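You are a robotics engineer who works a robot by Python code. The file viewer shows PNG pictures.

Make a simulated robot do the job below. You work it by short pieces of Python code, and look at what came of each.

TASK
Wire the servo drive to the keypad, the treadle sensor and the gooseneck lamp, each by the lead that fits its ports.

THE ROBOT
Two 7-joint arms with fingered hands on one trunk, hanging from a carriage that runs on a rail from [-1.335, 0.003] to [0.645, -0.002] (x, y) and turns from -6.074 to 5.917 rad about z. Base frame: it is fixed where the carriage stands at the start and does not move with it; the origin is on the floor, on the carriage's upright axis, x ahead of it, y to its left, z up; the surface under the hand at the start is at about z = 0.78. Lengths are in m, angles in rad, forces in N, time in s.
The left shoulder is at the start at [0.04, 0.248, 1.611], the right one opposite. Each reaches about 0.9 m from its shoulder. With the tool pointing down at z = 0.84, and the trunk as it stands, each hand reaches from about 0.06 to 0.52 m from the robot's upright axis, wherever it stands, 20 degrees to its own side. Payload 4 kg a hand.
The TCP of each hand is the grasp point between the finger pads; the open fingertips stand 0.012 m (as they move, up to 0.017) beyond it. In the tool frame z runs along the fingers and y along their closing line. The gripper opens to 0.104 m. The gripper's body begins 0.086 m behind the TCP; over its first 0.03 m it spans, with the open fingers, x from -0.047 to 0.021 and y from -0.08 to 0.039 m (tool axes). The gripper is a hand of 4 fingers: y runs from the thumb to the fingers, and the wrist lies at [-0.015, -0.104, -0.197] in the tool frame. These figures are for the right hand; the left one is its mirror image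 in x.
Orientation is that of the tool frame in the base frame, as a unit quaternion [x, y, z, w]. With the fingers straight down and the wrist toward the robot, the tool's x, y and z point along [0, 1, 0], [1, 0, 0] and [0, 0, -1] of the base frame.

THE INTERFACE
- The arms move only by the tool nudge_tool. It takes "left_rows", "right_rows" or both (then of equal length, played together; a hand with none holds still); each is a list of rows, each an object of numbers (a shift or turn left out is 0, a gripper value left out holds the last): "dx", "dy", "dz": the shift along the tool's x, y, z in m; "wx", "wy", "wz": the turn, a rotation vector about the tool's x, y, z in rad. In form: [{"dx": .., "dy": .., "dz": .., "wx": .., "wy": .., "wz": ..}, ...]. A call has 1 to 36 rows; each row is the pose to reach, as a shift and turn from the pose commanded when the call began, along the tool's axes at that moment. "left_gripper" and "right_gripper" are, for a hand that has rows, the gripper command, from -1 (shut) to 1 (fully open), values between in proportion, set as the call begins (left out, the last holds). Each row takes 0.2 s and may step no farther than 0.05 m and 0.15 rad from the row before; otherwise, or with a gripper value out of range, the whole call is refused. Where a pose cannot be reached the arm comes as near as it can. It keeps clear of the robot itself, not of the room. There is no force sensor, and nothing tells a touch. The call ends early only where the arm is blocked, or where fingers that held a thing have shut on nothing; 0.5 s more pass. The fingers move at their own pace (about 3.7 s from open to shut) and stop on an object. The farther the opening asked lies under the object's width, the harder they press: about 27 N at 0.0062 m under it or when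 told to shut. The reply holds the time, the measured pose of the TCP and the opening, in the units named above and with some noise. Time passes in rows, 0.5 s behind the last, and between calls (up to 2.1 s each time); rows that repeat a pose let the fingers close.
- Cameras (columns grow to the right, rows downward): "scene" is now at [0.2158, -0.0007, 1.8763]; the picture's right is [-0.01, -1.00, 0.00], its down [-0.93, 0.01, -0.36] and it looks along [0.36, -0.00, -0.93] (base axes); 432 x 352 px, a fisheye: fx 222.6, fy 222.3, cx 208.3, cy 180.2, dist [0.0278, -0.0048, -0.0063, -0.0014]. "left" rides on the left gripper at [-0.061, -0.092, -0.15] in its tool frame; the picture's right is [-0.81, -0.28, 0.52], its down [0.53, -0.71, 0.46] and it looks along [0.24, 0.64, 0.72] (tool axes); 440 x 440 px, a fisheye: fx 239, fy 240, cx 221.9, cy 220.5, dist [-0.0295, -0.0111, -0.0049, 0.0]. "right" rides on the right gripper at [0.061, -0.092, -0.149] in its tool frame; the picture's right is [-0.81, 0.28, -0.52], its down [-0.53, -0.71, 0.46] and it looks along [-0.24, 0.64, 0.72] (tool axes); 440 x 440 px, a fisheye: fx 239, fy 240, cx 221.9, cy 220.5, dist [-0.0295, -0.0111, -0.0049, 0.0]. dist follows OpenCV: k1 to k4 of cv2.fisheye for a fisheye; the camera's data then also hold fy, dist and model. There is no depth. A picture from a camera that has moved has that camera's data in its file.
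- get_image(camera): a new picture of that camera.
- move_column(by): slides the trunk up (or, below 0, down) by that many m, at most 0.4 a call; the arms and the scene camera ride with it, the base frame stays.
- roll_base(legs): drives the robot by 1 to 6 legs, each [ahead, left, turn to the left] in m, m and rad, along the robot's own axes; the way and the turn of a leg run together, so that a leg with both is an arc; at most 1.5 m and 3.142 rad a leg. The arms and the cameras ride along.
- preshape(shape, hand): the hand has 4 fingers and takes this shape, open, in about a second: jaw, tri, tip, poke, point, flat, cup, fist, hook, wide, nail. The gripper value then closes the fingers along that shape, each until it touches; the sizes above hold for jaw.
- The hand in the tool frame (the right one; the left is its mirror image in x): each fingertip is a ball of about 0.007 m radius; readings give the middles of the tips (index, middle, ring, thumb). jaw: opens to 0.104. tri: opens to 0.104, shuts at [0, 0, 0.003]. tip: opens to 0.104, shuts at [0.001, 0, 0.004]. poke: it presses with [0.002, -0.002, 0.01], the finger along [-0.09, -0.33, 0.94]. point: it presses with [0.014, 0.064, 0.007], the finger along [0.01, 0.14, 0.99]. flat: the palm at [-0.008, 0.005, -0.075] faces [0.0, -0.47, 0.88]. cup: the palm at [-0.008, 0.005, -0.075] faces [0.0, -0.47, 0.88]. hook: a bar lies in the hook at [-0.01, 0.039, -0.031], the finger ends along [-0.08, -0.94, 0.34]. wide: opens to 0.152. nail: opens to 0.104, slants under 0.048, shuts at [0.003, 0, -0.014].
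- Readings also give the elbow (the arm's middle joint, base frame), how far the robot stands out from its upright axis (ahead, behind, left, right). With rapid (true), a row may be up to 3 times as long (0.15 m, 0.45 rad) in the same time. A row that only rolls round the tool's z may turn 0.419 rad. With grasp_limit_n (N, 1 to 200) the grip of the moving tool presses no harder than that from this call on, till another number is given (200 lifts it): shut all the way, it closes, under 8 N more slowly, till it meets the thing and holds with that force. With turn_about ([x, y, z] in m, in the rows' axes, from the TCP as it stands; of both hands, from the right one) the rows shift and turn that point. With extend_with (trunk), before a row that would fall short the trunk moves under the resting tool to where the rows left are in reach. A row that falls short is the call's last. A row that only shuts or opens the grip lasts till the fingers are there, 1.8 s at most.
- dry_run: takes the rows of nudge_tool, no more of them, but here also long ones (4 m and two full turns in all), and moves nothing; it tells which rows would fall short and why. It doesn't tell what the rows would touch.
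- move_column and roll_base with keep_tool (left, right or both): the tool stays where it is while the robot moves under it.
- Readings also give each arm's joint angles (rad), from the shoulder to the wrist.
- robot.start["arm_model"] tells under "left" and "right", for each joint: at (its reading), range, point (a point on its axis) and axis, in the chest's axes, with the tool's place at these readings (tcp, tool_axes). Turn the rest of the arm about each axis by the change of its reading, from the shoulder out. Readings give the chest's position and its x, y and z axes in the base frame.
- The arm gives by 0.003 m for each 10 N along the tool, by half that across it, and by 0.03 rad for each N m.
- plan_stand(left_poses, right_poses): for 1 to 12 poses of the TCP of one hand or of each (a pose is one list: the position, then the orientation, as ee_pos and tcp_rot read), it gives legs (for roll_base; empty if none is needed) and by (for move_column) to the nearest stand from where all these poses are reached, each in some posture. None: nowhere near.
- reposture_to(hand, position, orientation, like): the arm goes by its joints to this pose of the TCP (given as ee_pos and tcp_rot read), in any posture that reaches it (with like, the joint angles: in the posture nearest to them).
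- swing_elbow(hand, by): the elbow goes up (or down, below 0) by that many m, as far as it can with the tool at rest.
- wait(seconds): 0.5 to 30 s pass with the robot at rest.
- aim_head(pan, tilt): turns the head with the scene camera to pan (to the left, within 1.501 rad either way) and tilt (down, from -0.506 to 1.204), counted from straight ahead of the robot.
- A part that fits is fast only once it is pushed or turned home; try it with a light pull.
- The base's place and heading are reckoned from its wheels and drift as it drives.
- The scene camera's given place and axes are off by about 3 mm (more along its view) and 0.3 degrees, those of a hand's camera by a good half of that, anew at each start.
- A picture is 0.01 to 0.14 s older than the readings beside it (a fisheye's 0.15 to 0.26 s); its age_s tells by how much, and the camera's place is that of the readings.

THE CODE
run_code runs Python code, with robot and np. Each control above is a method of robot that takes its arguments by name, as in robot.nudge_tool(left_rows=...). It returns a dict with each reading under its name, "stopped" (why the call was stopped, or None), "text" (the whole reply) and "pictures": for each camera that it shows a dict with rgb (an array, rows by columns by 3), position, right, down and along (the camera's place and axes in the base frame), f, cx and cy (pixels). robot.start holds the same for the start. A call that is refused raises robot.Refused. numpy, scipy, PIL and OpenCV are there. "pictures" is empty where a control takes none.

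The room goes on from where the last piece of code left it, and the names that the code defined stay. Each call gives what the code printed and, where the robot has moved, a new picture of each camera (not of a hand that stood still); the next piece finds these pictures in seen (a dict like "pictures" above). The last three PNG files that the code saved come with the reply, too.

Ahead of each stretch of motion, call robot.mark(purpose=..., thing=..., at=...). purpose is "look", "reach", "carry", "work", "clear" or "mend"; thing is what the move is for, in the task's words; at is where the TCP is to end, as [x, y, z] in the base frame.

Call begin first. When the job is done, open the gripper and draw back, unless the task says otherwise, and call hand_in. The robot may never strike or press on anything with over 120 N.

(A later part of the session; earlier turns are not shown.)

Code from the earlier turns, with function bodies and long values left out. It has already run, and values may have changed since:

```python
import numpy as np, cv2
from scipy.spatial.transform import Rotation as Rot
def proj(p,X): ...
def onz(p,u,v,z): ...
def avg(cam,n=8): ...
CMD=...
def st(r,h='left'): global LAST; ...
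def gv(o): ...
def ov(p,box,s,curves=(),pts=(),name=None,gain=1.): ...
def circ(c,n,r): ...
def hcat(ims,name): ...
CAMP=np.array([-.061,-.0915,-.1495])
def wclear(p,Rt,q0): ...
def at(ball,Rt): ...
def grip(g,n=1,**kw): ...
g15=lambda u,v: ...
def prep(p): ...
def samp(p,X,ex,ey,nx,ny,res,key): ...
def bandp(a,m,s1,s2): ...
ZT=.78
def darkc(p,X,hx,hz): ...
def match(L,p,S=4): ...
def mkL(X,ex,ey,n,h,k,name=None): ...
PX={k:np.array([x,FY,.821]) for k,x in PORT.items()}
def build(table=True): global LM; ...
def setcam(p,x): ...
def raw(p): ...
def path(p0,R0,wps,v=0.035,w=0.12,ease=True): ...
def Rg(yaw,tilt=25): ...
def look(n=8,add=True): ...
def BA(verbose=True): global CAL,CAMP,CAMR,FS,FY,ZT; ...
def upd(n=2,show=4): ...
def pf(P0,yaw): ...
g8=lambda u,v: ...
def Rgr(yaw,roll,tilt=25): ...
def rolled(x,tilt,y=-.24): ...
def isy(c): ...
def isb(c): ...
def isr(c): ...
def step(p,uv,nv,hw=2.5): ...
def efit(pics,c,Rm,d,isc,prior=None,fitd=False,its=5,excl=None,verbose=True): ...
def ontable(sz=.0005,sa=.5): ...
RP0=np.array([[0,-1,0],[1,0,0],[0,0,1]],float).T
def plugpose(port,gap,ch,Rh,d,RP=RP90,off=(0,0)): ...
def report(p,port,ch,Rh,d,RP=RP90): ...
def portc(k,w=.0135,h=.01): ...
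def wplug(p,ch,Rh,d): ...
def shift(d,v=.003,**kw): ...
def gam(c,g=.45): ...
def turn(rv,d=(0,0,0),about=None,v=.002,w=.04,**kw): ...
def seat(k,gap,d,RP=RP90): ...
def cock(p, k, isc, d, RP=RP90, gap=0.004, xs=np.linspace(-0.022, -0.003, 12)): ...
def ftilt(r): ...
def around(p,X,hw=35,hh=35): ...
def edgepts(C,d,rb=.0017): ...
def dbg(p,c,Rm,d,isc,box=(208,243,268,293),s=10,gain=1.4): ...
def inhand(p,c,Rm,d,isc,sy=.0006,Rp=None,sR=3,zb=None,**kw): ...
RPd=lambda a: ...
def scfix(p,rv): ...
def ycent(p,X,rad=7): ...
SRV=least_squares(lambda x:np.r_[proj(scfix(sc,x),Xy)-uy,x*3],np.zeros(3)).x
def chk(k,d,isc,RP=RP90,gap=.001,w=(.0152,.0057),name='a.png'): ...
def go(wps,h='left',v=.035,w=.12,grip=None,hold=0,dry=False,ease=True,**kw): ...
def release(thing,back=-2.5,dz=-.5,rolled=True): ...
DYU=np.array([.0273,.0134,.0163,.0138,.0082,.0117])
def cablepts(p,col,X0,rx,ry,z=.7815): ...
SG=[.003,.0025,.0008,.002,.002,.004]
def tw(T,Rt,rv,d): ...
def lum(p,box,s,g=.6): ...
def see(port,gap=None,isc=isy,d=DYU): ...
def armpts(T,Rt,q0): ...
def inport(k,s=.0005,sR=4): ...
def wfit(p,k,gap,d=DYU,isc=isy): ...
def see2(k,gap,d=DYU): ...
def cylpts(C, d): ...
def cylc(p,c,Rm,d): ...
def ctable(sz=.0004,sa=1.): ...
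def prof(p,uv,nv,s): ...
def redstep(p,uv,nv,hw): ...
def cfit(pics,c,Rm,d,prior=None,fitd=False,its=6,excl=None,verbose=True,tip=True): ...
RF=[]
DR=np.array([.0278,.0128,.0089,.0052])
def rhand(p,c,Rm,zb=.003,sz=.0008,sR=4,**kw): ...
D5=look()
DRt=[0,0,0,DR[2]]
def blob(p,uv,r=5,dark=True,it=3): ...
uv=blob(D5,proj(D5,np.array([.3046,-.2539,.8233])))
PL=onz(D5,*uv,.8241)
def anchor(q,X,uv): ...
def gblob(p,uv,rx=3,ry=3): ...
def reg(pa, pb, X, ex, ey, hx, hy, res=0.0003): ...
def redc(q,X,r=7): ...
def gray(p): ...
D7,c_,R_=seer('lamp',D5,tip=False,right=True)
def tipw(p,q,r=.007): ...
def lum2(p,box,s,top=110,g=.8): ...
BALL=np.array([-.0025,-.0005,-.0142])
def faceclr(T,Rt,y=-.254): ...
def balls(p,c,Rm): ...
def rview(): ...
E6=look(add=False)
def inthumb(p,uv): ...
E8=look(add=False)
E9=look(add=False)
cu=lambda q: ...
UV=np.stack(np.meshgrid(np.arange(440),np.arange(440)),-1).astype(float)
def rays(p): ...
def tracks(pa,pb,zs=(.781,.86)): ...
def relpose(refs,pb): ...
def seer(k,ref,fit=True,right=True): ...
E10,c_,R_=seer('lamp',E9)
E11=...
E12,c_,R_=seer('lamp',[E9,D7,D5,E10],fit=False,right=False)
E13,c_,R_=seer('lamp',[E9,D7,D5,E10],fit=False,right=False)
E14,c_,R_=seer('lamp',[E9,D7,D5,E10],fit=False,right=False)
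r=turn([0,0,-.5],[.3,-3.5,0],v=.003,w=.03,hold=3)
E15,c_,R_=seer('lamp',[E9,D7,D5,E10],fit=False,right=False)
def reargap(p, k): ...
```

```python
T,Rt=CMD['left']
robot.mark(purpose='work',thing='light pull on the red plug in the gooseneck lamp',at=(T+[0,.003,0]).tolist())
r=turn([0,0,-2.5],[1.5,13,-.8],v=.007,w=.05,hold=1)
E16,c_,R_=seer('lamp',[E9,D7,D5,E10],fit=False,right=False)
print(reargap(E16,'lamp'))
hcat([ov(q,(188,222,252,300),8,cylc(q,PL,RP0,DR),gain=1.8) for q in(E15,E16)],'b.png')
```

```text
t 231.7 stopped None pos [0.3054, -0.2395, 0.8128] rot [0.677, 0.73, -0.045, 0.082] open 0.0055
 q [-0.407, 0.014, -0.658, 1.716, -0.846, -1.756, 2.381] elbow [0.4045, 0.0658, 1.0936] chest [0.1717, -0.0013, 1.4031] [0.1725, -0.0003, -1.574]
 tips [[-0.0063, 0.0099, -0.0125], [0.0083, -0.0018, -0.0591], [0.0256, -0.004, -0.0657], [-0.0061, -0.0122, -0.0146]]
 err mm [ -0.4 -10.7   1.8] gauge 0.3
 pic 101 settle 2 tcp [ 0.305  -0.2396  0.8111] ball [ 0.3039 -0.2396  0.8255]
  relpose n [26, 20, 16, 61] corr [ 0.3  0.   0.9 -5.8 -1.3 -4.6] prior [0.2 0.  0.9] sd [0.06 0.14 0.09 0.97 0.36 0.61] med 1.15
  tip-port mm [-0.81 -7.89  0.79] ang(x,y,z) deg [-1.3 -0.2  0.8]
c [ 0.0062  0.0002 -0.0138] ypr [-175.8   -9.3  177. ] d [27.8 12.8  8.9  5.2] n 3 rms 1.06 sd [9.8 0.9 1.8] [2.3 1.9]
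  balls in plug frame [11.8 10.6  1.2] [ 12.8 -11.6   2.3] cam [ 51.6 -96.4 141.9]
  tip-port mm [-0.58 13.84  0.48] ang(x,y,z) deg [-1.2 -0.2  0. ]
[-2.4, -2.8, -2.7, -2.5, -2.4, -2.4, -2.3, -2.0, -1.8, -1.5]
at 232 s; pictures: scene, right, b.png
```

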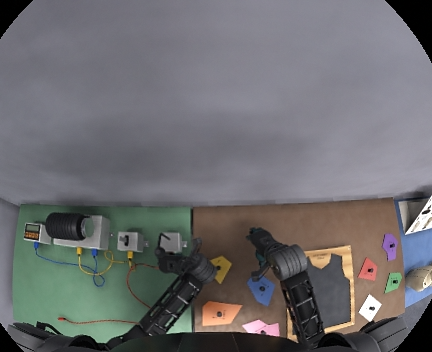

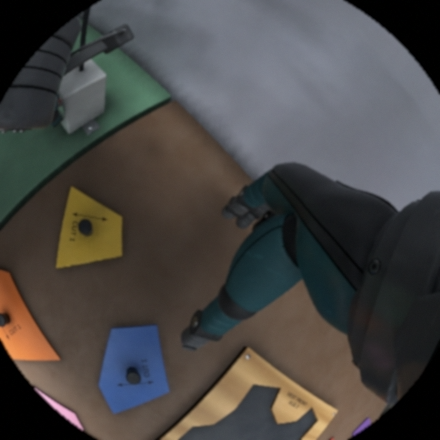

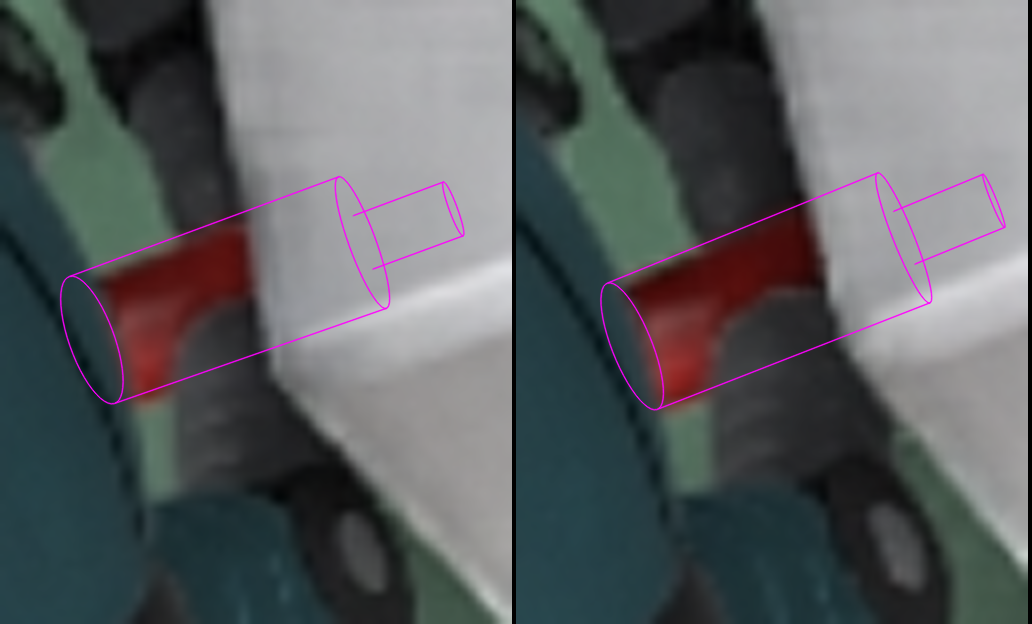

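```python
T,Rt=CMD['left'];B=T+Rt@BALL
up=at(B+[.004,.018,.026],Rg(-90,20))
robot.mark(purpose='clear',thing='red plug in the gooseneck lamp',at=up[0].tolist())
r=shift([0,-1.3,-.5],v=.004,grip=gv(.027),hold=3)
if r['left_opening']>.02:
    r=go([at(B+[.001,.006,.013],Rg(-90,14)),up],v=.01,w=.07)
    E17=look(add=False);p=E17;relpose([E9,D7,D5],p);CMD['left']=(p['T'],p['R']);print(p['position']-PL,reargap(p,'lamp'))
    q=rview()
    bx=around(p,PL+[0,.012,0],32,26)
    hcat([ov(p,bx,10,gain=1.5),ov(p,bx,10,cylc(p,PL,RP0,DR),gain=1.5),ov(q,around(q,PL+[0,.012,0],20,20),13,gain=1.7)],'b.png')
```

```text
t 233.1 stopped None pos [0.3053, -0.2394, 0.8128] rot [0.677, 0.73, -0.045, 0.082] open 0.0272
 q [-0.407, 0.014, -0.656, 1.716, -0.845, -1.756, 2.381] elbow [0.4045, 0.0658, 1.0936] chest [0.1715, -0.001, 1.4031] [0.1725, -0.0003, -1.574]
 tips [[-0.003, 0.0212, -0.0137], [0.0083, -0.0033, -0.048], [0.0255, -0.0066, -0.0559], [-0.003, -0.0222, -0.0146]]
 err mm [0.1 1.4 1.3] gauge 0.0
t 234.6 stopped None pos [0.3089, -0.2215, 0.8382] rot [0.693, 0.7, -0.108, 0.133] open 0.0272
 q [-0.515, 0.117, -0.737, 1.85, -0.955, -1.686, 2.485] elbow [0.4378, 0.0961, 1.1086] chest [0.1716, -0.001, 1.4031] [0.1725, -0.0003, -1.574]
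 tips [[-0.002, 0.0208, -0.0133], [0.0083, -0.0033, -0.048], [0.0243, -0.007, -0.0549], [-0.003, -0.0222, -0.0146]]
 err mm [-0.3  2.4 -0. ] gauge 0.1
 pic 102 settle 4 tcp [ 0.308  -0.2219  0.8384] ball [ 0.307  -0.2195  0.8526]
  relpose n [61, 85, 49] corr [-0.4  0.3 -0.4  5.4 -1.2 -4.8] prior [ 0.5  0.2 -0.1] sd [0.06 0.06 0.1  0.66 0.38 0.25] med 1.32
[-0.0962  0.0222  0.173 ] [-0.3, -0.3, -0.1, 0.3, 1.2, 1.1, 0.6, 0.5, 0.5, 0.3]
at 235 s; pictures: scene, left, b.png
```

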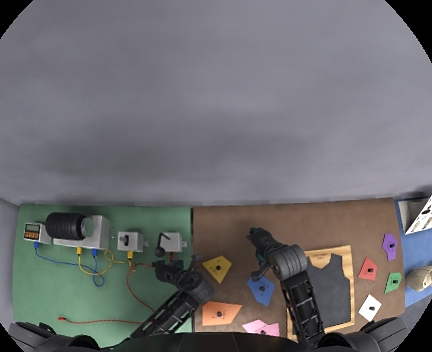

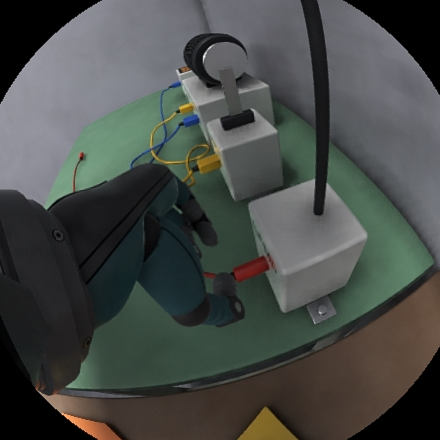

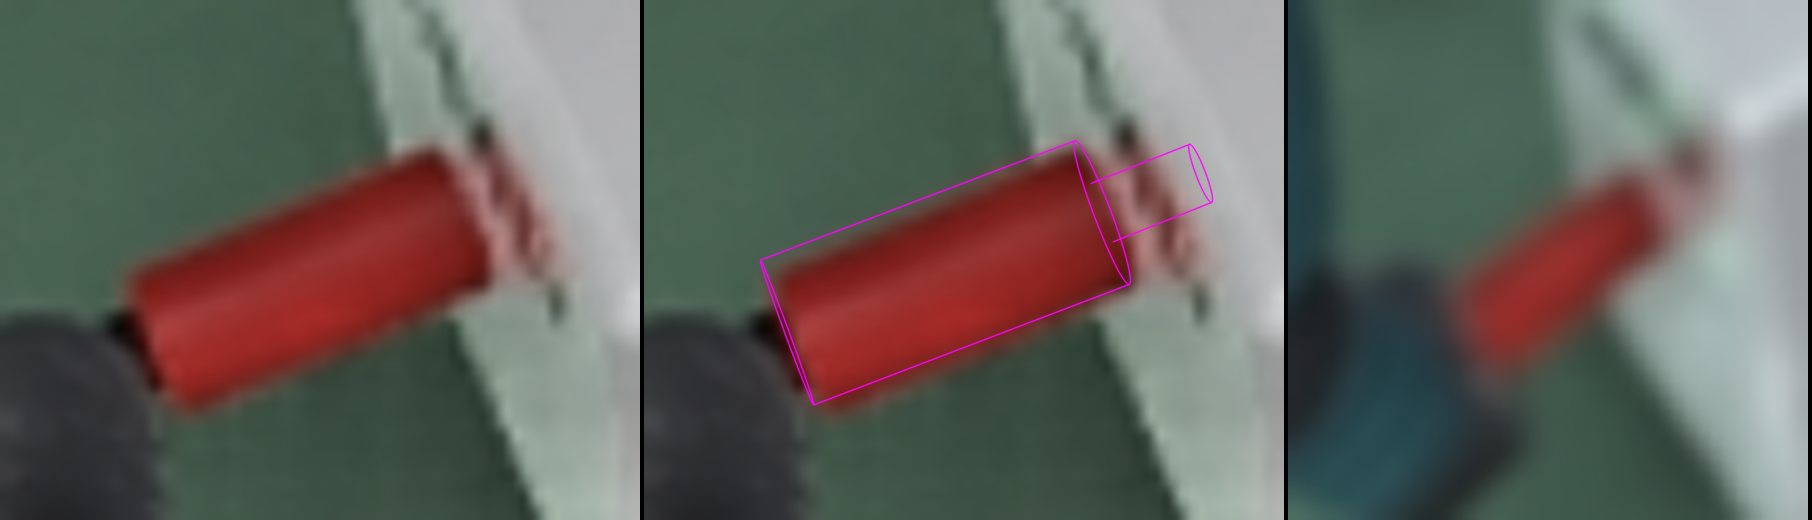

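```python
S=scfix(avg('scene',16),SRV);c2,R2,_=RF[1]
ctr=c2-R2[:,0]*.0139
def redb(q,X,r=9):
    u,v=np.round(proj(q,X)).astype(int);ys,xs=np.mgrid[v-r:v+r+1,u-r:u+r+1];im=q['f32'][ys,xs];w=np.clip(im[...,0]-im[...,1],0,None);w=np.clip(w-.4*w.max(),0,None);return np.array([(w*xs).sum(),(w*ys).sum()])/w.sum()
Xs=onz(S,*redb(S,ctr),ZT+.0075);Xl=onz(E17,*redb(E17,ctr),ZT+.009);print(ctr,Xs,Xl)
hcat([ov(S,around(S,ctr,25,20),12,cylc(S,c2,R2,DR)),ov(E17,around(E17,ctr,25,20),12,cylc(E17,c2,R2,DR),gain=1.3)],'a.png')
gp=ctr.copy();gp[:2]=Xs[:2];gp[2]=ZT+.0065
if np.linalg.norm(Xs-ctr)<.03:
    robot.mark(purpose='reach',thing='red lead plug for the servo drive',at=at(gp,Rg(13,14))[0].tolist())
    r=go([at([.345,-.16,.878],Rg(-84,20)),at([.56,-.04,.885],Rg(-40,18)),at([.745,.055,.852],Rg(2,15)),at(gp+[-.007,-.001,.028],Rg(13,14))],v=[.022,.04,.035,.022],w=.12,grip=gv(.024))
    F1=look(add=False);p=F1
    d_=gp-ctr;d_[2]=0
    c,Rm,_=cfit([p],c2+d_,R2,DR,ctable(.0003,.7));balls(p,c,Rm)
    ov(p,(170,205,290,325),7,cylc(p,c,Rm,DR),gain=1.2,name='b.png')
```

```text
[0.809  0.0759 0.7854] [0.8092 0.0784 0.7865] [0.8132 0.0736 0.788 ]
t 239.5 stopped None pos [0.8024, 0.0824, 0.7999] rot [-0.12, 0.985, 0.03, 0.12] open 0.0247
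 q [-0.733, 0.257, 0.752, 1.468, 0.178, -1.607, 2.731] elbow [0.5231, 0.1471, 1.1601] chest [0.1714, 0.0005, 1.402] [0.1725, -0.0003, -1.574]
 tips [[-0.0022, 0.0186, -0.0143], [0.0077, -0.004, -0.0472], [0.0247, -0.0067, -0.0561], [-0.0025, -0.0196, -0.0149]]
 err mm [-0.5  3.7  0.8] gauge -0.1
 pic 103 settle 1 tcp [0.8018 0.0815 0.8002] ball [0.801  0.0804 0.8146]
c [0.8212 0.0804 0.7855] ypr [16.   0.1 -0. ] d [27.8 12.8  8.9  5.2] n 28 rms 1.0 sd [0.1 0.2 0.3] [0.7 0.8]
balls in plug frame [array([-19.2,  24.6,  29.7]), array([-20.3, -13.5,  29.2])] ee-T [ 0.6  0.9 -0.3]
at 239 s; pictures: scene, left, a.png, b.png
```

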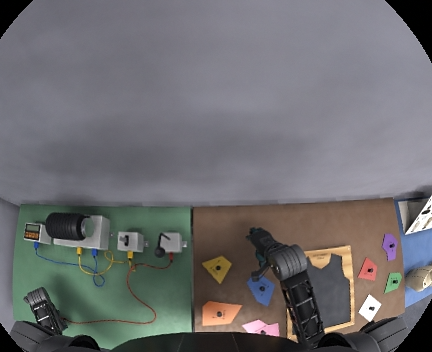

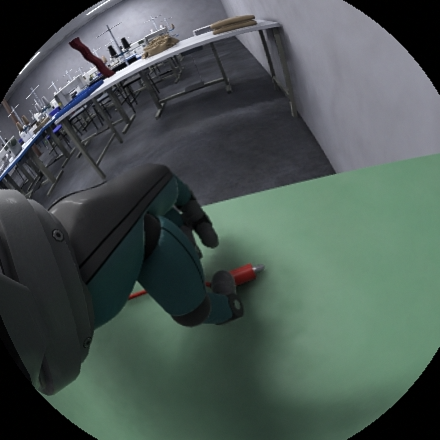

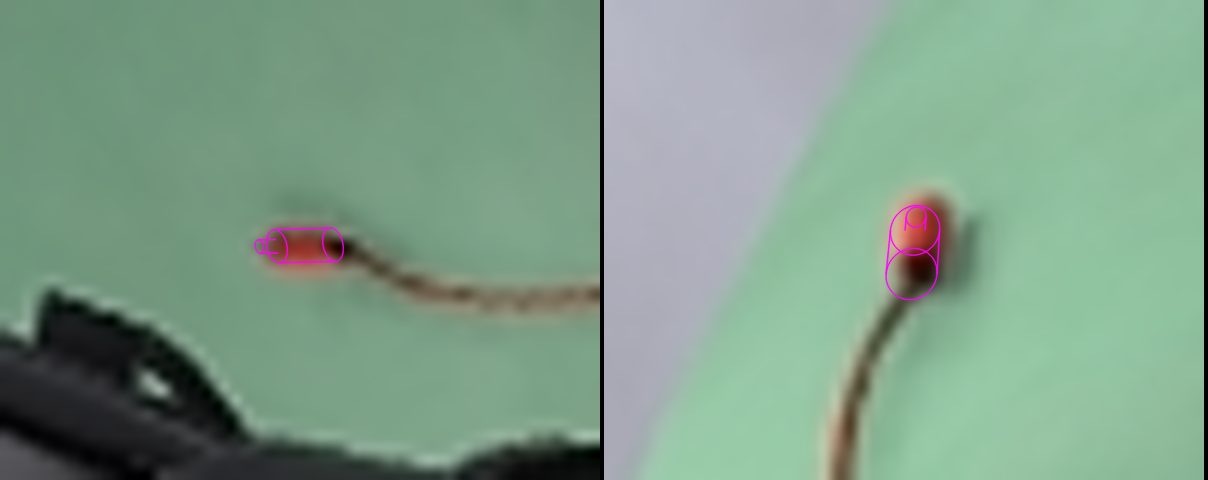

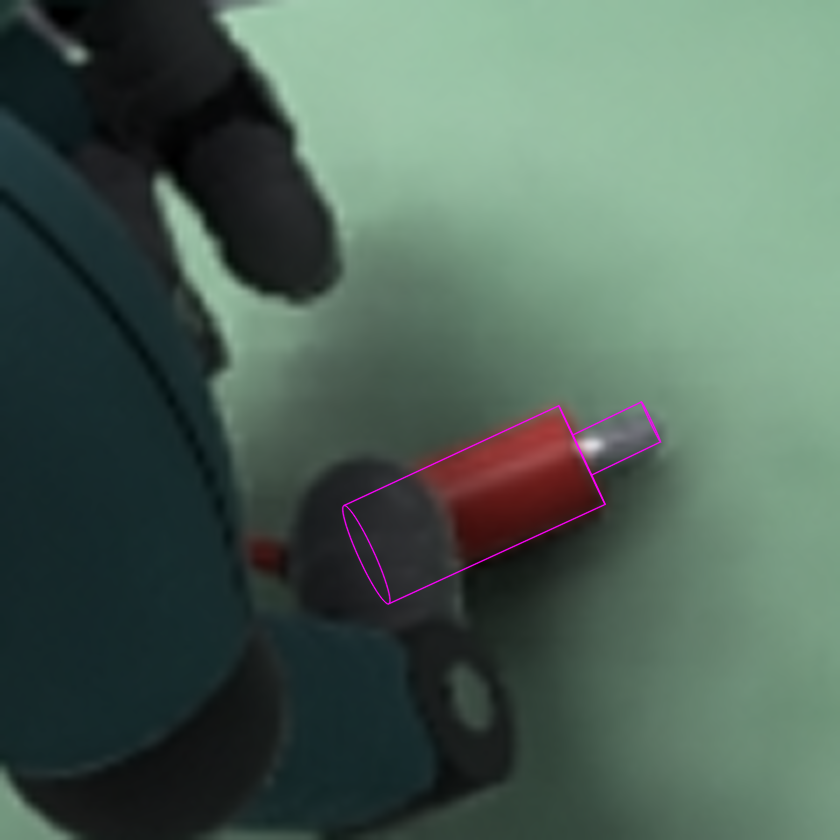

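```python
gp=c-Rm[:,0]*.0155+Rm[:,1]*.0005;gp[2]=ZT+.0072
Rn=Rg(16.5,13)
r=go([at(gp+[-.001,0,.012],Rn),at(gp,Rn)],v=.01,w=.06,grip=gv(.021))
F2=look(add=False);p=F2
c,Rm,_=cfit([p],c,Rm,DR,ctable(.0003,.7));balls(p,c,Rm)
ov(p,(170,205,270,325),7,cylc(p,c,Rm,DR),gain=1.4,name='b.png');
```

```text
t 240.7 stopped None pos [0.8076, 0.0767, 0.7745] rot [-0.14, 0.983, 0.037, 0.11] open 0.0201
 q [-0.642, 0.295, 0.738, 1.309, 0.171, -1.576, 2.735] elbow [0.5335, 0.1206, 1.1475] chest [0.1715, 0.0004, 1.4021] [0.1725, -0.0003, -1.574]
 tips [[-0.0025, 0.0174, -0.0133], [0.0088, -0.0041, -0.0473], [0.0243, -0.0072, -0.0555], [-0.0021, -0.0181, -0.0152]]
 err mm [ 1.  -1.2  2.7] gauge 0.0
 pic 104 settle 3 tcp [0.8079 0.078  0.7719] ball [0.8075 0.0766 0.7863]
c [0.8219 0.0784 0.7854] ypr [14.   0.2 -0. ] d [27.8 12.8  8.9  5.2] n 31 rms 1.22 sd [0.1 0.3 0.3] [0.7 0.6]
balls in plug frame [array([-15. ,  19.7,   0.8]), array([-14.2, -15.8,   0.9])] ee-T [-0.3 -1.3  2.6]
at 241 s; pictures: scene, left, b.png
```

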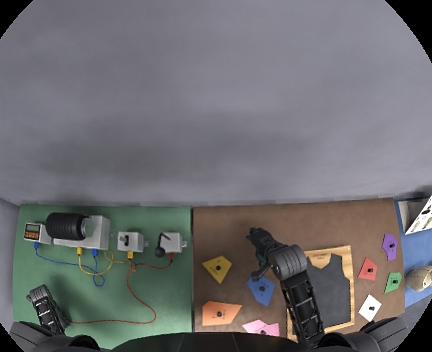

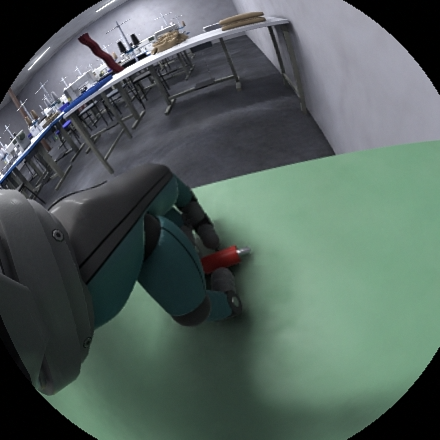

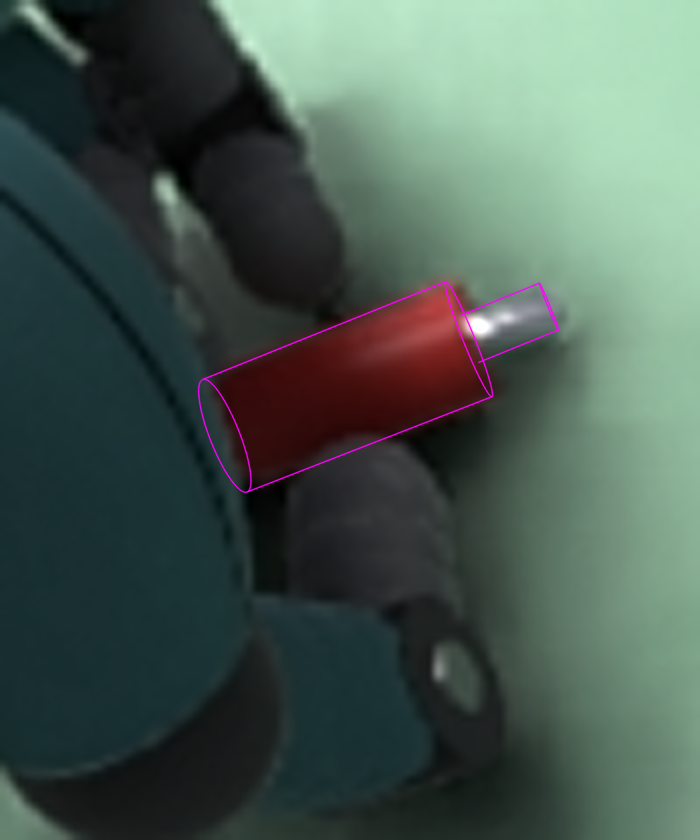

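```python
b=Rm[:,1];a=Rm[:,0]
r=shift(-1.2*b-.5*a+[0,0,-3],v=.003)
r=grip(-1,n=1,grasp_limit_n=5)
if r['left_opening']>.0115: r=grip(-1,n=2)
F3=look(add=False);p=F3
c,Rm,_=cfit([p],c,Rm,DR,ctable(.0004,.7));balls(p,c,Rm);print(np.array(LAST['chest axes'])[2])
hcat([ov(q,(180,215,260,310),7,gain=g) for q,g in((E6,2),(F2,1.6),(F3,1.6))],'a.png')
```

```text
t 242.0 stopped None pos [0.808, 0.0763, 0.7739] rot [-0.14, 0.983, 0.036, 0.112] open 0.0208
 q [-0.641, 0.293, 0.738, 1.311, 0.168, -1.574, 2.738] elbow [0.536, 0.1223, 1.1415] chest [0.1717, 0.0006, 1.4021] [0.1725, -0.0003, -1.574]
 tips [[-0.0025, 0.0174, -0.0133], [0.0088, -0.0041, -0.0473], [0.0243, -0.0072, -0.0555], [-0.0025, -0.0167, -0.0166]]
 err mm [ 0.3 -0.4  5. ] gauge -0.2
t 243.3 stopped None pos [0.808, 0.0742, 0.7726] rot [-0.141, 0.983, 0.037, 0.112] open 0.0093
 q [-0.637, 0.295, 0.737, 1.304, 0.166, -1.574, 2.738] elbow [0.5329, 0.1195, 1.1446] chest [0.1718, 0.0002, 1.402] [0.1725, -0.0003, -1.574]
 tips [[-0.0045, 0.0098, -0.014], [0.0081, -0.0039, -0.0519], [0.0246, -0.0071, -0.06], [-0.0026, -0.0127, -0.0171]]
 pic 105 settle 1 tcp [0.8082 0.0745 0.7715] ball [0.8077 0.0732 0.7859]
c [0.8219 0.0762 0.7854] ypr [14.4  0.2 -0. ] d [27.8 12.8  8.9  5.2] n 29 rms 1.14 sd [0.1 0.3 0.4] [0.7 0.7]
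balls in plug frame [array([-12.9,  11. ,   1.1]), array([-14.7, -11.6,   2.8])] ee-T [-0.2 -0.3  1.1]
[-0.0004  0.0002  1.    ]
at 243 s; pictures: scene, left, a.png
```

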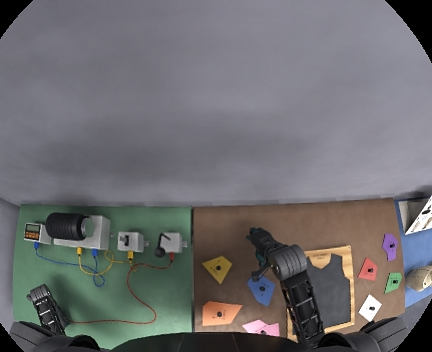

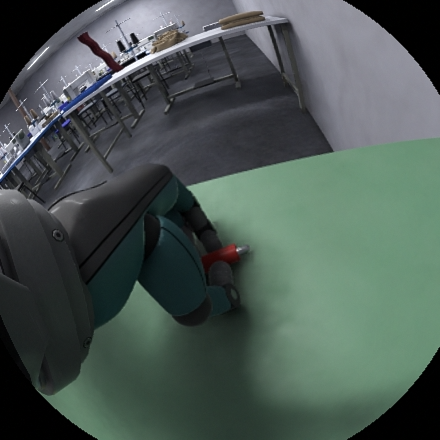

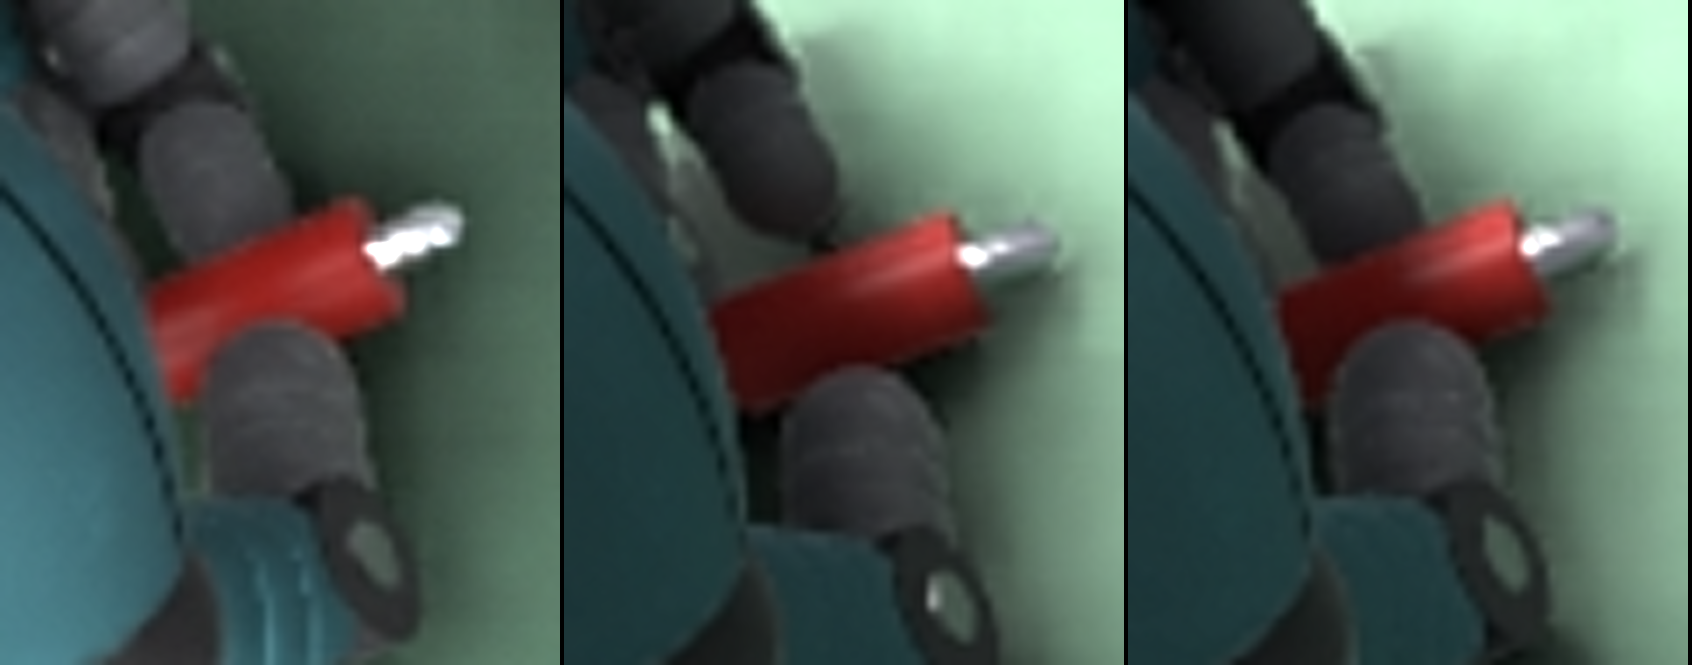

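```python
ch=p['R'].T@(c-p['T']);Rh=p['R'].T@Rm;chT,RhT=ch.copy(),Rh.copy()
RPr=lambda yaw,roll:Rot.from_euler('ZYX',[yaw,0,roll],degrees=True).as_matrix()
RPD=RPr(-90,-30)
robot.mark(purpose='carry',thing='red lead plug to the servo drive LAMP port',at=plugpose('dL',.002,ch,Rh,DRt,RP=RPD)[0].tolist())
r=shift([0,-1,13],v=.004,grip=-1,grasp_limit_n=15)
F4=look(add=False);p=F4
ch,Rh=rhand(p,ch,RhT,zb=.0017,sz=.0008,sR=1.2)
hcat([ov(q,(180,215,260,310),7,cu,gain=g) for q,g,cu in((E8,2,[]),(F3,1.6,[]),(F4,1.6,cylc(p,p['T']+p['R']@ch,p['R']@Rh,DR)))],'a.png')
def mclr(X): return round(float(np.hypot(max(np.hypot(X[1]+.329,X[2]-.912)-.05,0),max(X[0]-.785,0))),4)
q0=np.array(LAST['left_joint angles'])
for roll in(-20,-30,-45):
    T_,R_=plugpose('dL',-.011,ch,Rh,DRt,RP=RPr(-87,roll));print(roll,'cam',(T_+R_@CAMP).round(3),mclr(T_+R_@CAMP),wclear(T_,R_,q0),faceclr(T_,R_,-.2562))
pre=plugpose('dL',.04,ch,Rh,DRt,RP=RPr(-86,-30),off=(0,.003))
W=[at([.80,.055,.83],Rgr(6,-2,13)),at([.775,-.06,.85],Rgr(-42,-16,13)),at([.768,-.15,.84],Rgr(-76,-27,13)),pre]
go(W+[plugpose('dL',-.02,ch,Rh,DRt,RP=RPD)],dry=True)
```

```text
t 244.6 stopped None pos [0.8077, 0.0759, 0.7828] rot [-0.141, 0.983, 0.038, 0.111] open 0.0053
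 q [-0.654, 0.288, 0.749, 1.347, 0.171, -1.604, 2.733] elbow [0.5341, 0.1269, 1.1438] chest [0.1714, 0.0004, 1.402] [0.1725, -0.0003, -1.574]
 tips [[-0.0041, 0.0088, -0.0127], [0.0079, -0.0019, -0.0581], [0.0258, -0.0036, -0.0651], [-0.0027, -0.0135, -0.0149]]
 err mm [-0.5  2.4 -1.7] gauge 0.0
 pic 106 settle 4 tcp [0.8065 0.075  0.7821] ball [0.8061 0.0737 0.7965]
c [-0.0164 -0.0025 -0.0089] ypr [-177.2  -14.3  177. ] d [27.8 12.8  8.9  5.2] n 26 rms 1.06 sd [0.2 0.4 0.6] [1.  0.7]
  balls in plug frame [-13.4  10.7   1.1] [-14.2 -11.7   2. ] cam [ 13.3 -96.7 144.5]
-20 cam [ 0.727 -0.274  0.993] 0.0482 (np.float64(0.0816), array([-0.74,  0.67,  0.33,  1.65,  0.4 , -0.91,  1.78]), np.float64(0.0)) [np.float64(6.6), np.float64(10.8), np.float64(9.7), np.float64(13.3), np.float64(2.7)]
-30 cam [ 0.757 -0.272  0.998] 0.0529 (np.float64(0.085), array([-0.72,  0.66,  0.39,  1.57,  0.69, -0.92,  1.55]), np.float64(0.0)) [np.float64(6.6), np.float64(10.8), np.float64(9.8), np.float64(13.9), np.float64(3.0)]
-45 cam [ 0.802 -0.27   0.995] 0.0546 (np.float64(0.084), array([-0.61,  0.65,  0.48,  1.39,  1.03, -1.06,  1.22]), np.float64(0.0)) [np.float64(6.4), np.float64(10.6), np.float64(9.9), np.float64(14.5), np.float64(3.5)]
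19 rows every row is in reach
left fingertips at the last pose, as now bent (base frame): [[0.781, -0.253, 0.821], [0.789, -0.231, 0.862], [0.787, -0.212, 0.866], [0.762, -0.253, 0.832]]
at 245 s; pictures: scene, left, a.png
```

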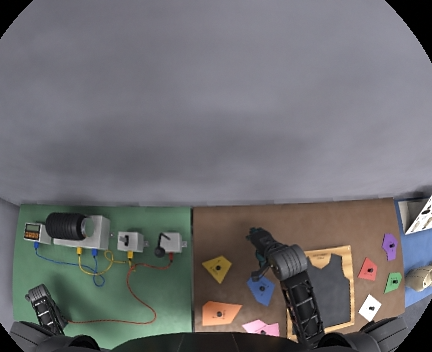

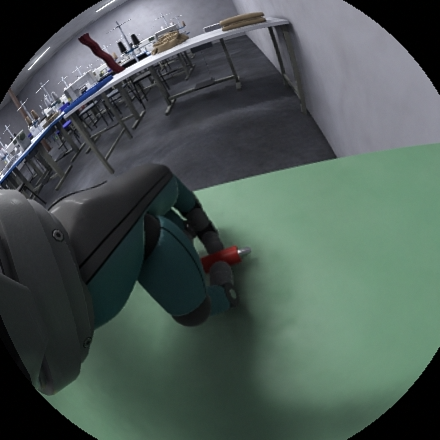

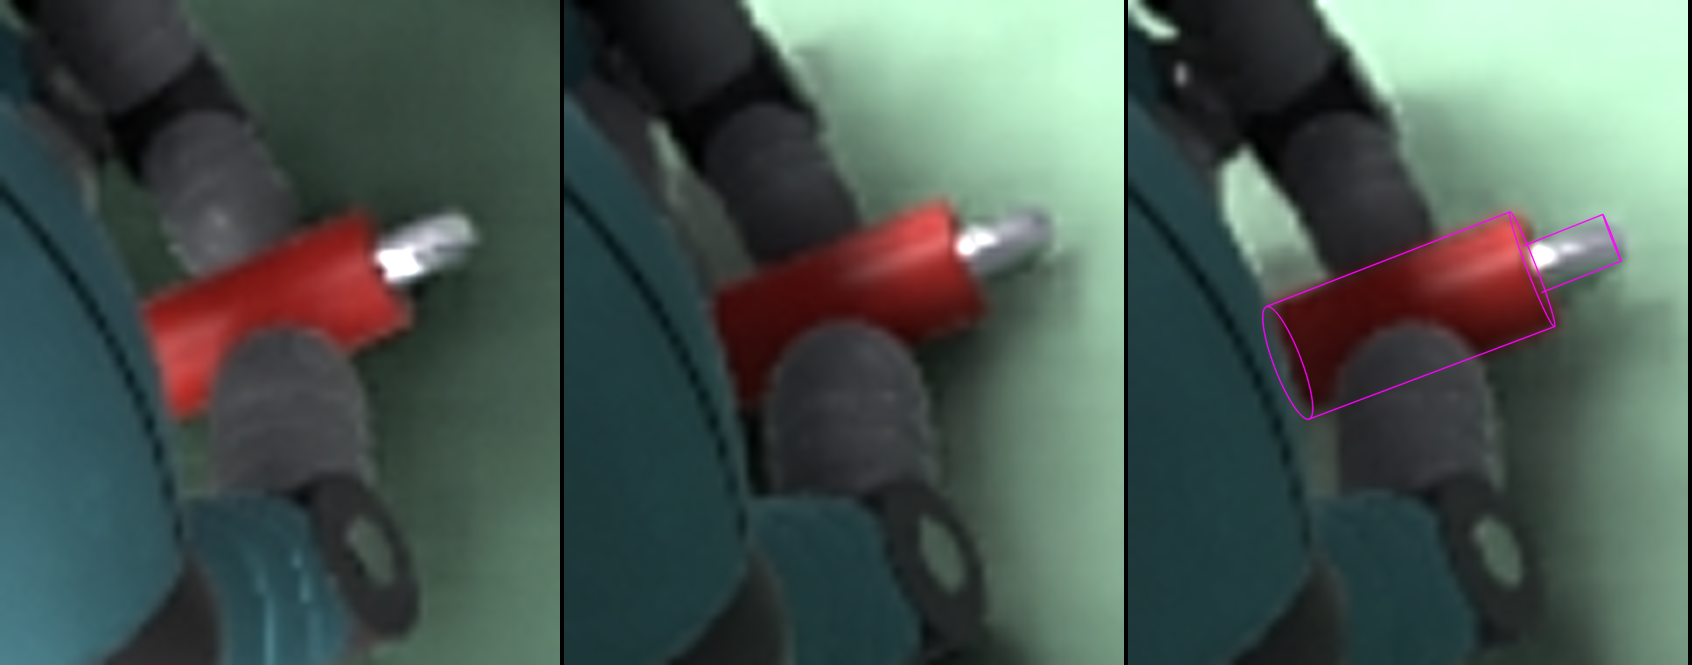

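```python
pre=plugpose('dL',.04,ch,Rh,DRt,RP=RPr(-90,-30),off=(0,.003))
r=go(W[:3]+[pre],v=[.016,.028,.025,.016],w=.1,hold=1)
F5=look();F5['sg']=SG;PLs=PL.copy();upd(2,1);PX['lamp']=PLs;CMD['left']=(F5['T'],F5['R']);p=F5
uv=blob(p,proj(p,PX['dL']),r=4);print('port px',uv,proj(p,PX['dL']))
c_,R_=rhand(p,ch,Rh,zb=.0017,sz=.0008,sR=2);report(p,'dL',ch,Rh,DRt,RPD);report(p,'dL',c_,R_,DRt,RPD)
cu=[circ(PX['dL'],[0,1,0],.0035)]+cylc(p,p['T']+p['R']@ch,p['R']@Rh,DR)
ov(p,(180,195,330,300),9,cu,gain=1.4,name='a.png');
```

```text
t 249.7 stopped None pos [0.7658, -0.1936, 0.8157] rot [0.642, 0.722, -0.246, -0.081] open 0.0054
 q [-0.834, 0.564, 0.511, 1.63, 0.717, -0.888, 1.396] elbow [0.6101, 0.1338, 1.2021] chest [0.1723, -0.0013, 1.4017] [0.1725, -0.0003, -1.574]
 tips [[-0.0041, 0.0088, -0.0127], [0.0079, -0.0019, -0.0581], [0.0258, -0.0036, -0.0651], [-0.0027, -0.0135, -0.0149]]
 err mm [ 1.7 -0.1  0.4] gauge 0.0
 pic 107 settle 3 tcp [ 0.7658 -0.1951  0.815 ] ball [ 0.7719 -0.194   0.828 ]
Traceback (most recent call last):
  File "code155", line 3, in <module>
    F5=look();F5['sg']=SG;PLs=PL.copy();upd(2,1);PX['lamp']=PLs;CMD['left']=(F5['T'],F5['R']);p=F5
                                        ~~~^^^^^
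  File "code35", line 49, in upd
    with contextlib.redirect_stdout(io.StringIO()): build()
                                                    ~~~~~^^
  File "code32", line 75, in build
    o=(L['uv'],1.) if p is L['t'] else match(L,p)
                                       ~~~~~^^^^^
  File "code32", line 27, in match
    D=rays(p,U,V);G=p['position']+D*((-v@n)/(D@n))[...,None]
TypeError: rays() takes 1 positional argument but 3 were given
at 250 s; pictures: scene, left
```

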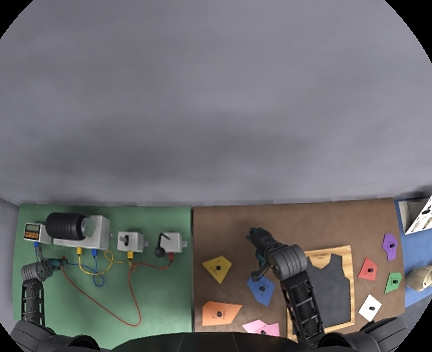

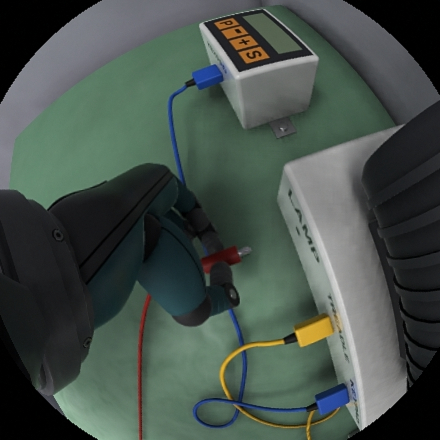

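```python
def rays(p,U=None,V=None):
    if U is None:U,V=UV[...,0],UV[...,1]
    x=(U-p['cx'])/p['f'];y=(V-p['cy'])/p['fy'];td=np.hypot(x,y)+1e-9;k=p['dist'];t=np.minimum(td,1.15);tdc=t.copy()
    for i in range(12):t=t-(t*(1+k[0]*t**2+k[1]*t**4+k[2]*t**6+k[3]*t**8)-tdc)/(1+3*k[0]*t**2+5*k[1]*t**4+7*k[2]*t**6+9*k[3]*t**8)
    s=np.sin(t)/td;return (x*s)[...,None]*np.array(p['right'])+(y*s)[...,None]*np.array(p['down'])+np.cos(t)[...,None]*np.array(p['along'])
upd(2,1);PX['lamp']=PLs;CMD['left']=(F5['T'],F5['R']);p=F5
uv=blob(p,proj(p,PX['dL']),r=5);print('port px',uv,proj(p,PX['dL']))
c_,R_=rhand(p,ch,Rh,zb=.0017,sz=.0008,sR=2);report(p,'dL',ch,Rh,DRt,RPD);report(p,'dL',c_,R_,DRt,RPD)
cu=[circ(PX['dL'],[0,1,0],.0035)]+cylc(p,p['T']+p['R']@ch,p['R']@Rh,DR)
ov(p,(180,195,345,360),7,cu+seat('dT',0,DYU),gain=1.4,name='a.png');
```

```text
med err face 0.158 table 0.108 CAL [-0.9 -2.4 -0.9  0.9  2.1  4.1] sd [0.4 0.3 0.3 0.7 0.6 0.7 0.3 0.7 0.3] FY,FS,ZT [-0.2557 -0.0047  0.7791]
68 [-0.2  0.7  0.3  0.5 -1.2 -0.1] ee [0.  1.5 0.7] n 6 10
{'key': [0.9431, -0.2571, 0.8239], 'dL': [0.7685, -0.2562, 0.8244], 'dT': [0.6935, -0.2559, 0.8243], 'dK': [0.6187, -0.2555, 0.824], 'tre': [0.4642, -0.2548, 0.824], 'lamp': [0.3038, -0.254, 0.8246]}
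port px [297.4993 230.8327] [298.0776 230.9524]
c [-0.0164 -0.0021 -0.0079] ypr [-178.9  -17.   177.5] d [27.8 12.8  8.9  5.2] n 33 rms 0.68 sd [0.2 0.4 0.7] [1.4 1. ]
  balls in plug frame [-13.4  10.6   1.4] [-14.9 -11.8   2.3] cam [  3.6 -97.5 145.9]
  tip-port mm [ 1.37 39.22  3.02] ang(x,y,z) deg [-0.  -0.3  0.5]
  tip-port mm [ 1.35 38.98  1.47] ang(x,y,z) deg [ 3.1 -0.3  0.7]
at 250 s; pictures: a.png
```

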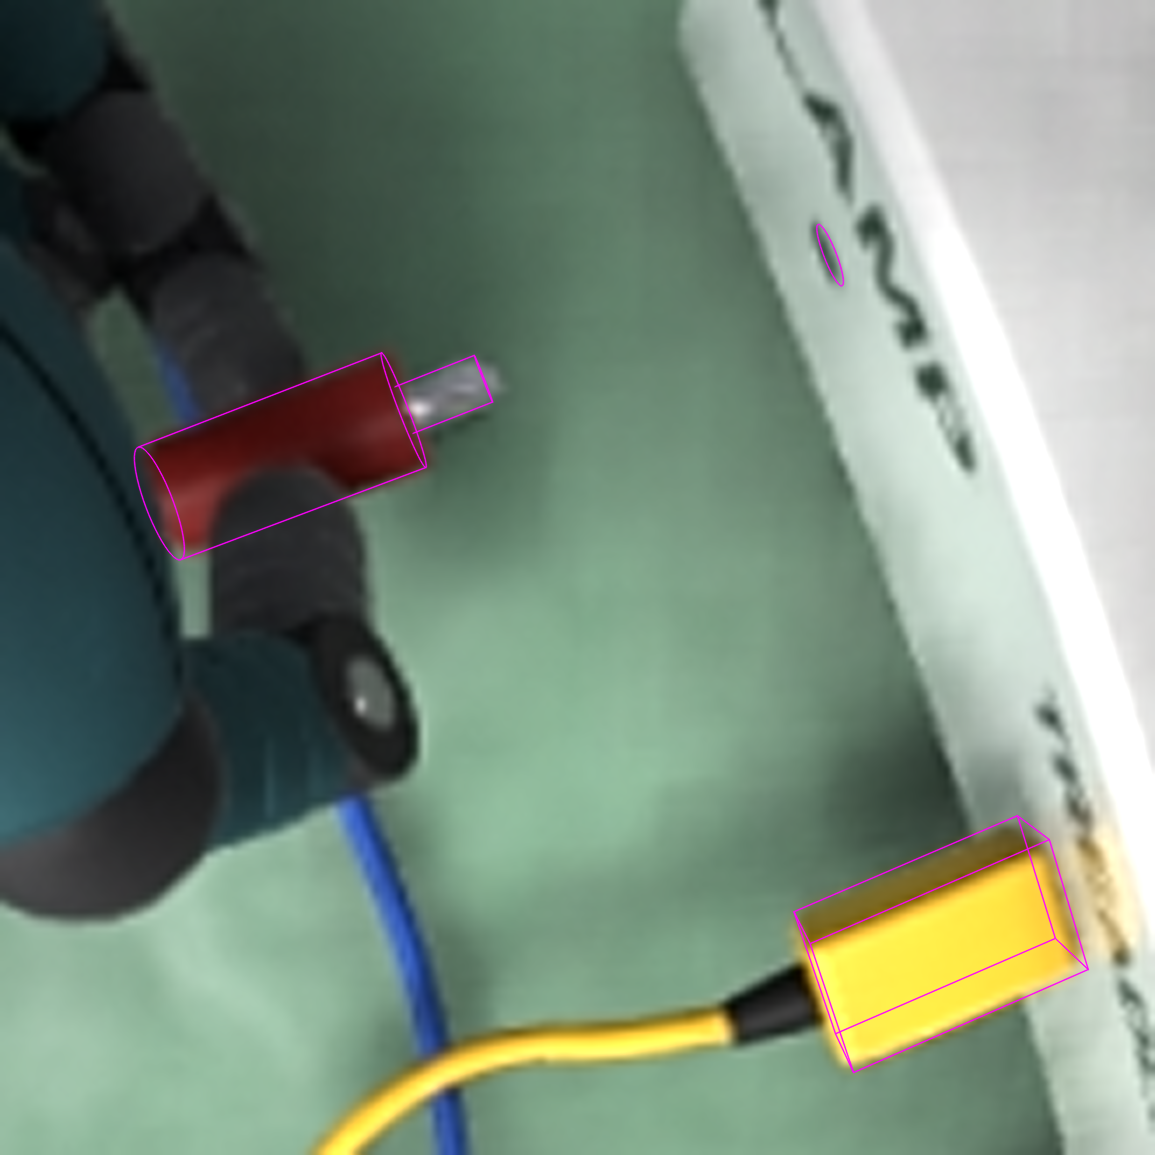

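```python
chA,RhA=ch.copy(),Rh.copy()
ch=(ch+c_)/2;Rh=Rot.from_matrix(np.array([Rh,R_])).mean().as_matrix()
tgt=plugpose('dL',.004,ch,Rh,DRt,RP=RPr(-89.5,-30),off=(0,0))
r=go([tgt],v=.01,w=.05,hold=1)
def seer(k,ref,fit=True):
    p=look(add=False);relpose(ref,p);CMD['left']=(p['T'],p['R'])
    e=report(p,k,ch,Rh,DRt,RPD)
    if fit:
        c_,R_=rhand(p,ch,Rh,zb=.0017,sz=.0008,sR=2.5,tip=False);report(p,k,c_,R_,DRt,RPD)
    bx=(188,222,268,300);ax=[circ(PX[k],[0,1,0],.0035),[PX[k],PX[k]+[0,.045,0]]]
    hcat([ov(p,bx,8,gain=1.6),ov(p,bx,8,ax+cylc(p,p['T']+p['R']@ch,p['R']@Rh,DR),gain=1.6)],'b.png')
    return p,e*1e3
F6,e=seer('dL',[F5])
```

```text
t 251.3 stopped None pos [0.7653, -0.2304, 0.8117] rot [0.644, 0.716, -0.259, -0.076] open 0.0054
 q [-0.74, 0.59, 0.469, 1.58, 0.717, -0.899, 1.396] elbow [0.6129, 0.1128, 1.1891] chest [0.1722, -0.0013, 1.4017] [0.1725, -0.0003, -1.574]
 tips [[-0.0041, 0.0088, -0.0127], [0.0079, -0.0019, -0.0581], [0.0258, -0.0036, -0.0651], [-0.0027, -0.0135, -0.0149]]
 err mm [ 1.2 -0.6 -0.8] gauge 0.0
 pic 108 settle 1 tcp [ 0.7643 -0.2297  0.8116] ball [ 0.7706 -0.2283  0.8245]
  relpose n [67] corr [-0.  -0.4  0.3  1.5 -0.7  0.5] prior [ 0.5 -0.3  0. ] sd [0.07 1.2  0.13 1.32 0.64 0.9 ] med 0.61
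  tip-port mm [ 0.07  3.67 -0.58] ang(x,y,z) deg [0.1 0.2 0.2]
c [-0.0164 -0.0021 -0.0079] ypr [-179.   -16.7  177.5] d [27.8 12.8  8.9  5.2] n 23 rms 0.6 sd [0.2 0.5 0.7] [1.9 1.3]
  balls in plug frame [-13.3  10.6   1.4] [-14.9 -11.8   2.3] cam [  4.2 -97.5 145.8]
  tip-port mm [ 0.14  3.57 -1.3 ] ang(x,y,z) deg [1.4 0.2 0.5]
at 251 s; pictures: scene, left, b.png
```

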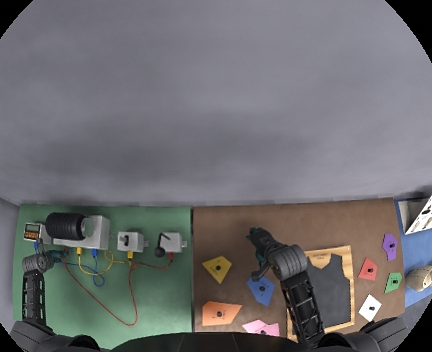

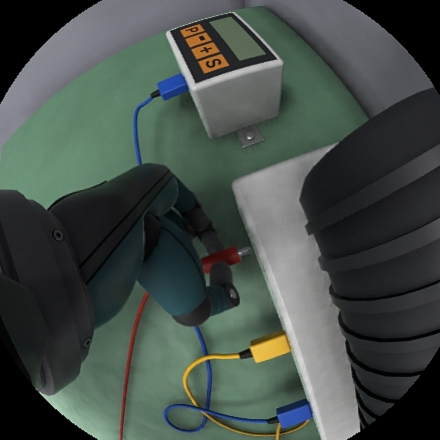

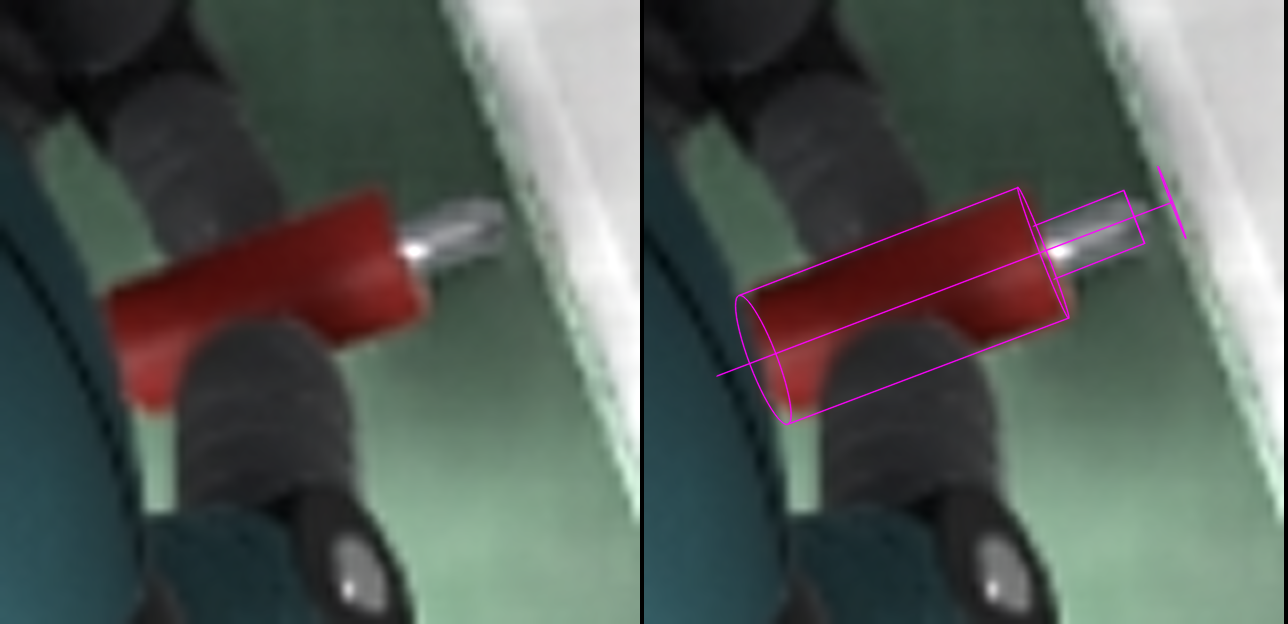

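```python
T,Rt=CMD['left']
robot.mark(purpose='work',thing='red lead plug into the servo drive LAMP port',at=(T+[0,-.012,.001]).tolist())
r=go([(T+np.array([0,-.8,.9])*1e-3,Rt),(T+np.array([-.3,-7.2,1.1])*1e-3,Rt)],v=.003,grip=-1,grasp_limit_n=17,hold=1)
F7,e=seer('dL',[F5,F6],fit=False)
def facey(p):
    # where the drive's top front edge lies in the picture, as a y offset in mm
    o=[]
    for x in(.742,.748,.790,.796):
        X=np.array([x,PX['dL'][1],.863]);uv=proj(p,X);nv=proj(p,X+[0,.001,0])-uv;k=np.linalg.norm(nv);s=0
        for hw in(5,2.5):s+=step(p,uv+s*nv/k,nv/k,hw)[0]
        o.append(round(float(s/k),1))
    return o
print(facey(F6),facey(F7))
hcat([ov(q,(188,222,262,300),8,gain=1.8) for q in(F6,F7)],'b.png')
```

```text
t 253.1 stopped None pos [0.7658, -0.2342, 0.8128] rot [0.643, 0.717, -0.258, -0.077] open 0.0059
 q [-0.726, 0.593, 0.464, 1.578, 0.714, -0.911, 1.403] elbow [0.614, 0.1071, 1.1859] chest [0.1724, -0.0008, 1.4016] [0.1726, -0.0003, -1.574]
 tips [[-0.0049, 0.0089, -0.0125], [0.0079, -0.0019, -0.0581], [0.0258, -0.0036, -0.0651], [-0.003, -0.0127, -0.0161]]
 err mm [ 1.8  3.1 -0.2] gauge -0.5
 pic 109 settle 3 tcp [ 0.7642 -0.2366  0.8124] ball [ 0.7704 -0.2352  0.8253]
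  relpose n [57, 104] corr [-0.   1.8  0.8  1.6 -1.6 -0.8] prior [0.8 1.2 0.2] sd [0.04 0.22 0.06 0.87 0.29 0.64] med 0.52
  tip-port mm [-0.08 -1.08  0.74] ang(x,y,z) deg [0.1 0.2 0.2]
[1.2, 0.6, 0.5, 0.2] [-0.2, -0.2, -0.3, -0.4]
at 253 s; pictures: scene, left, b.png
```

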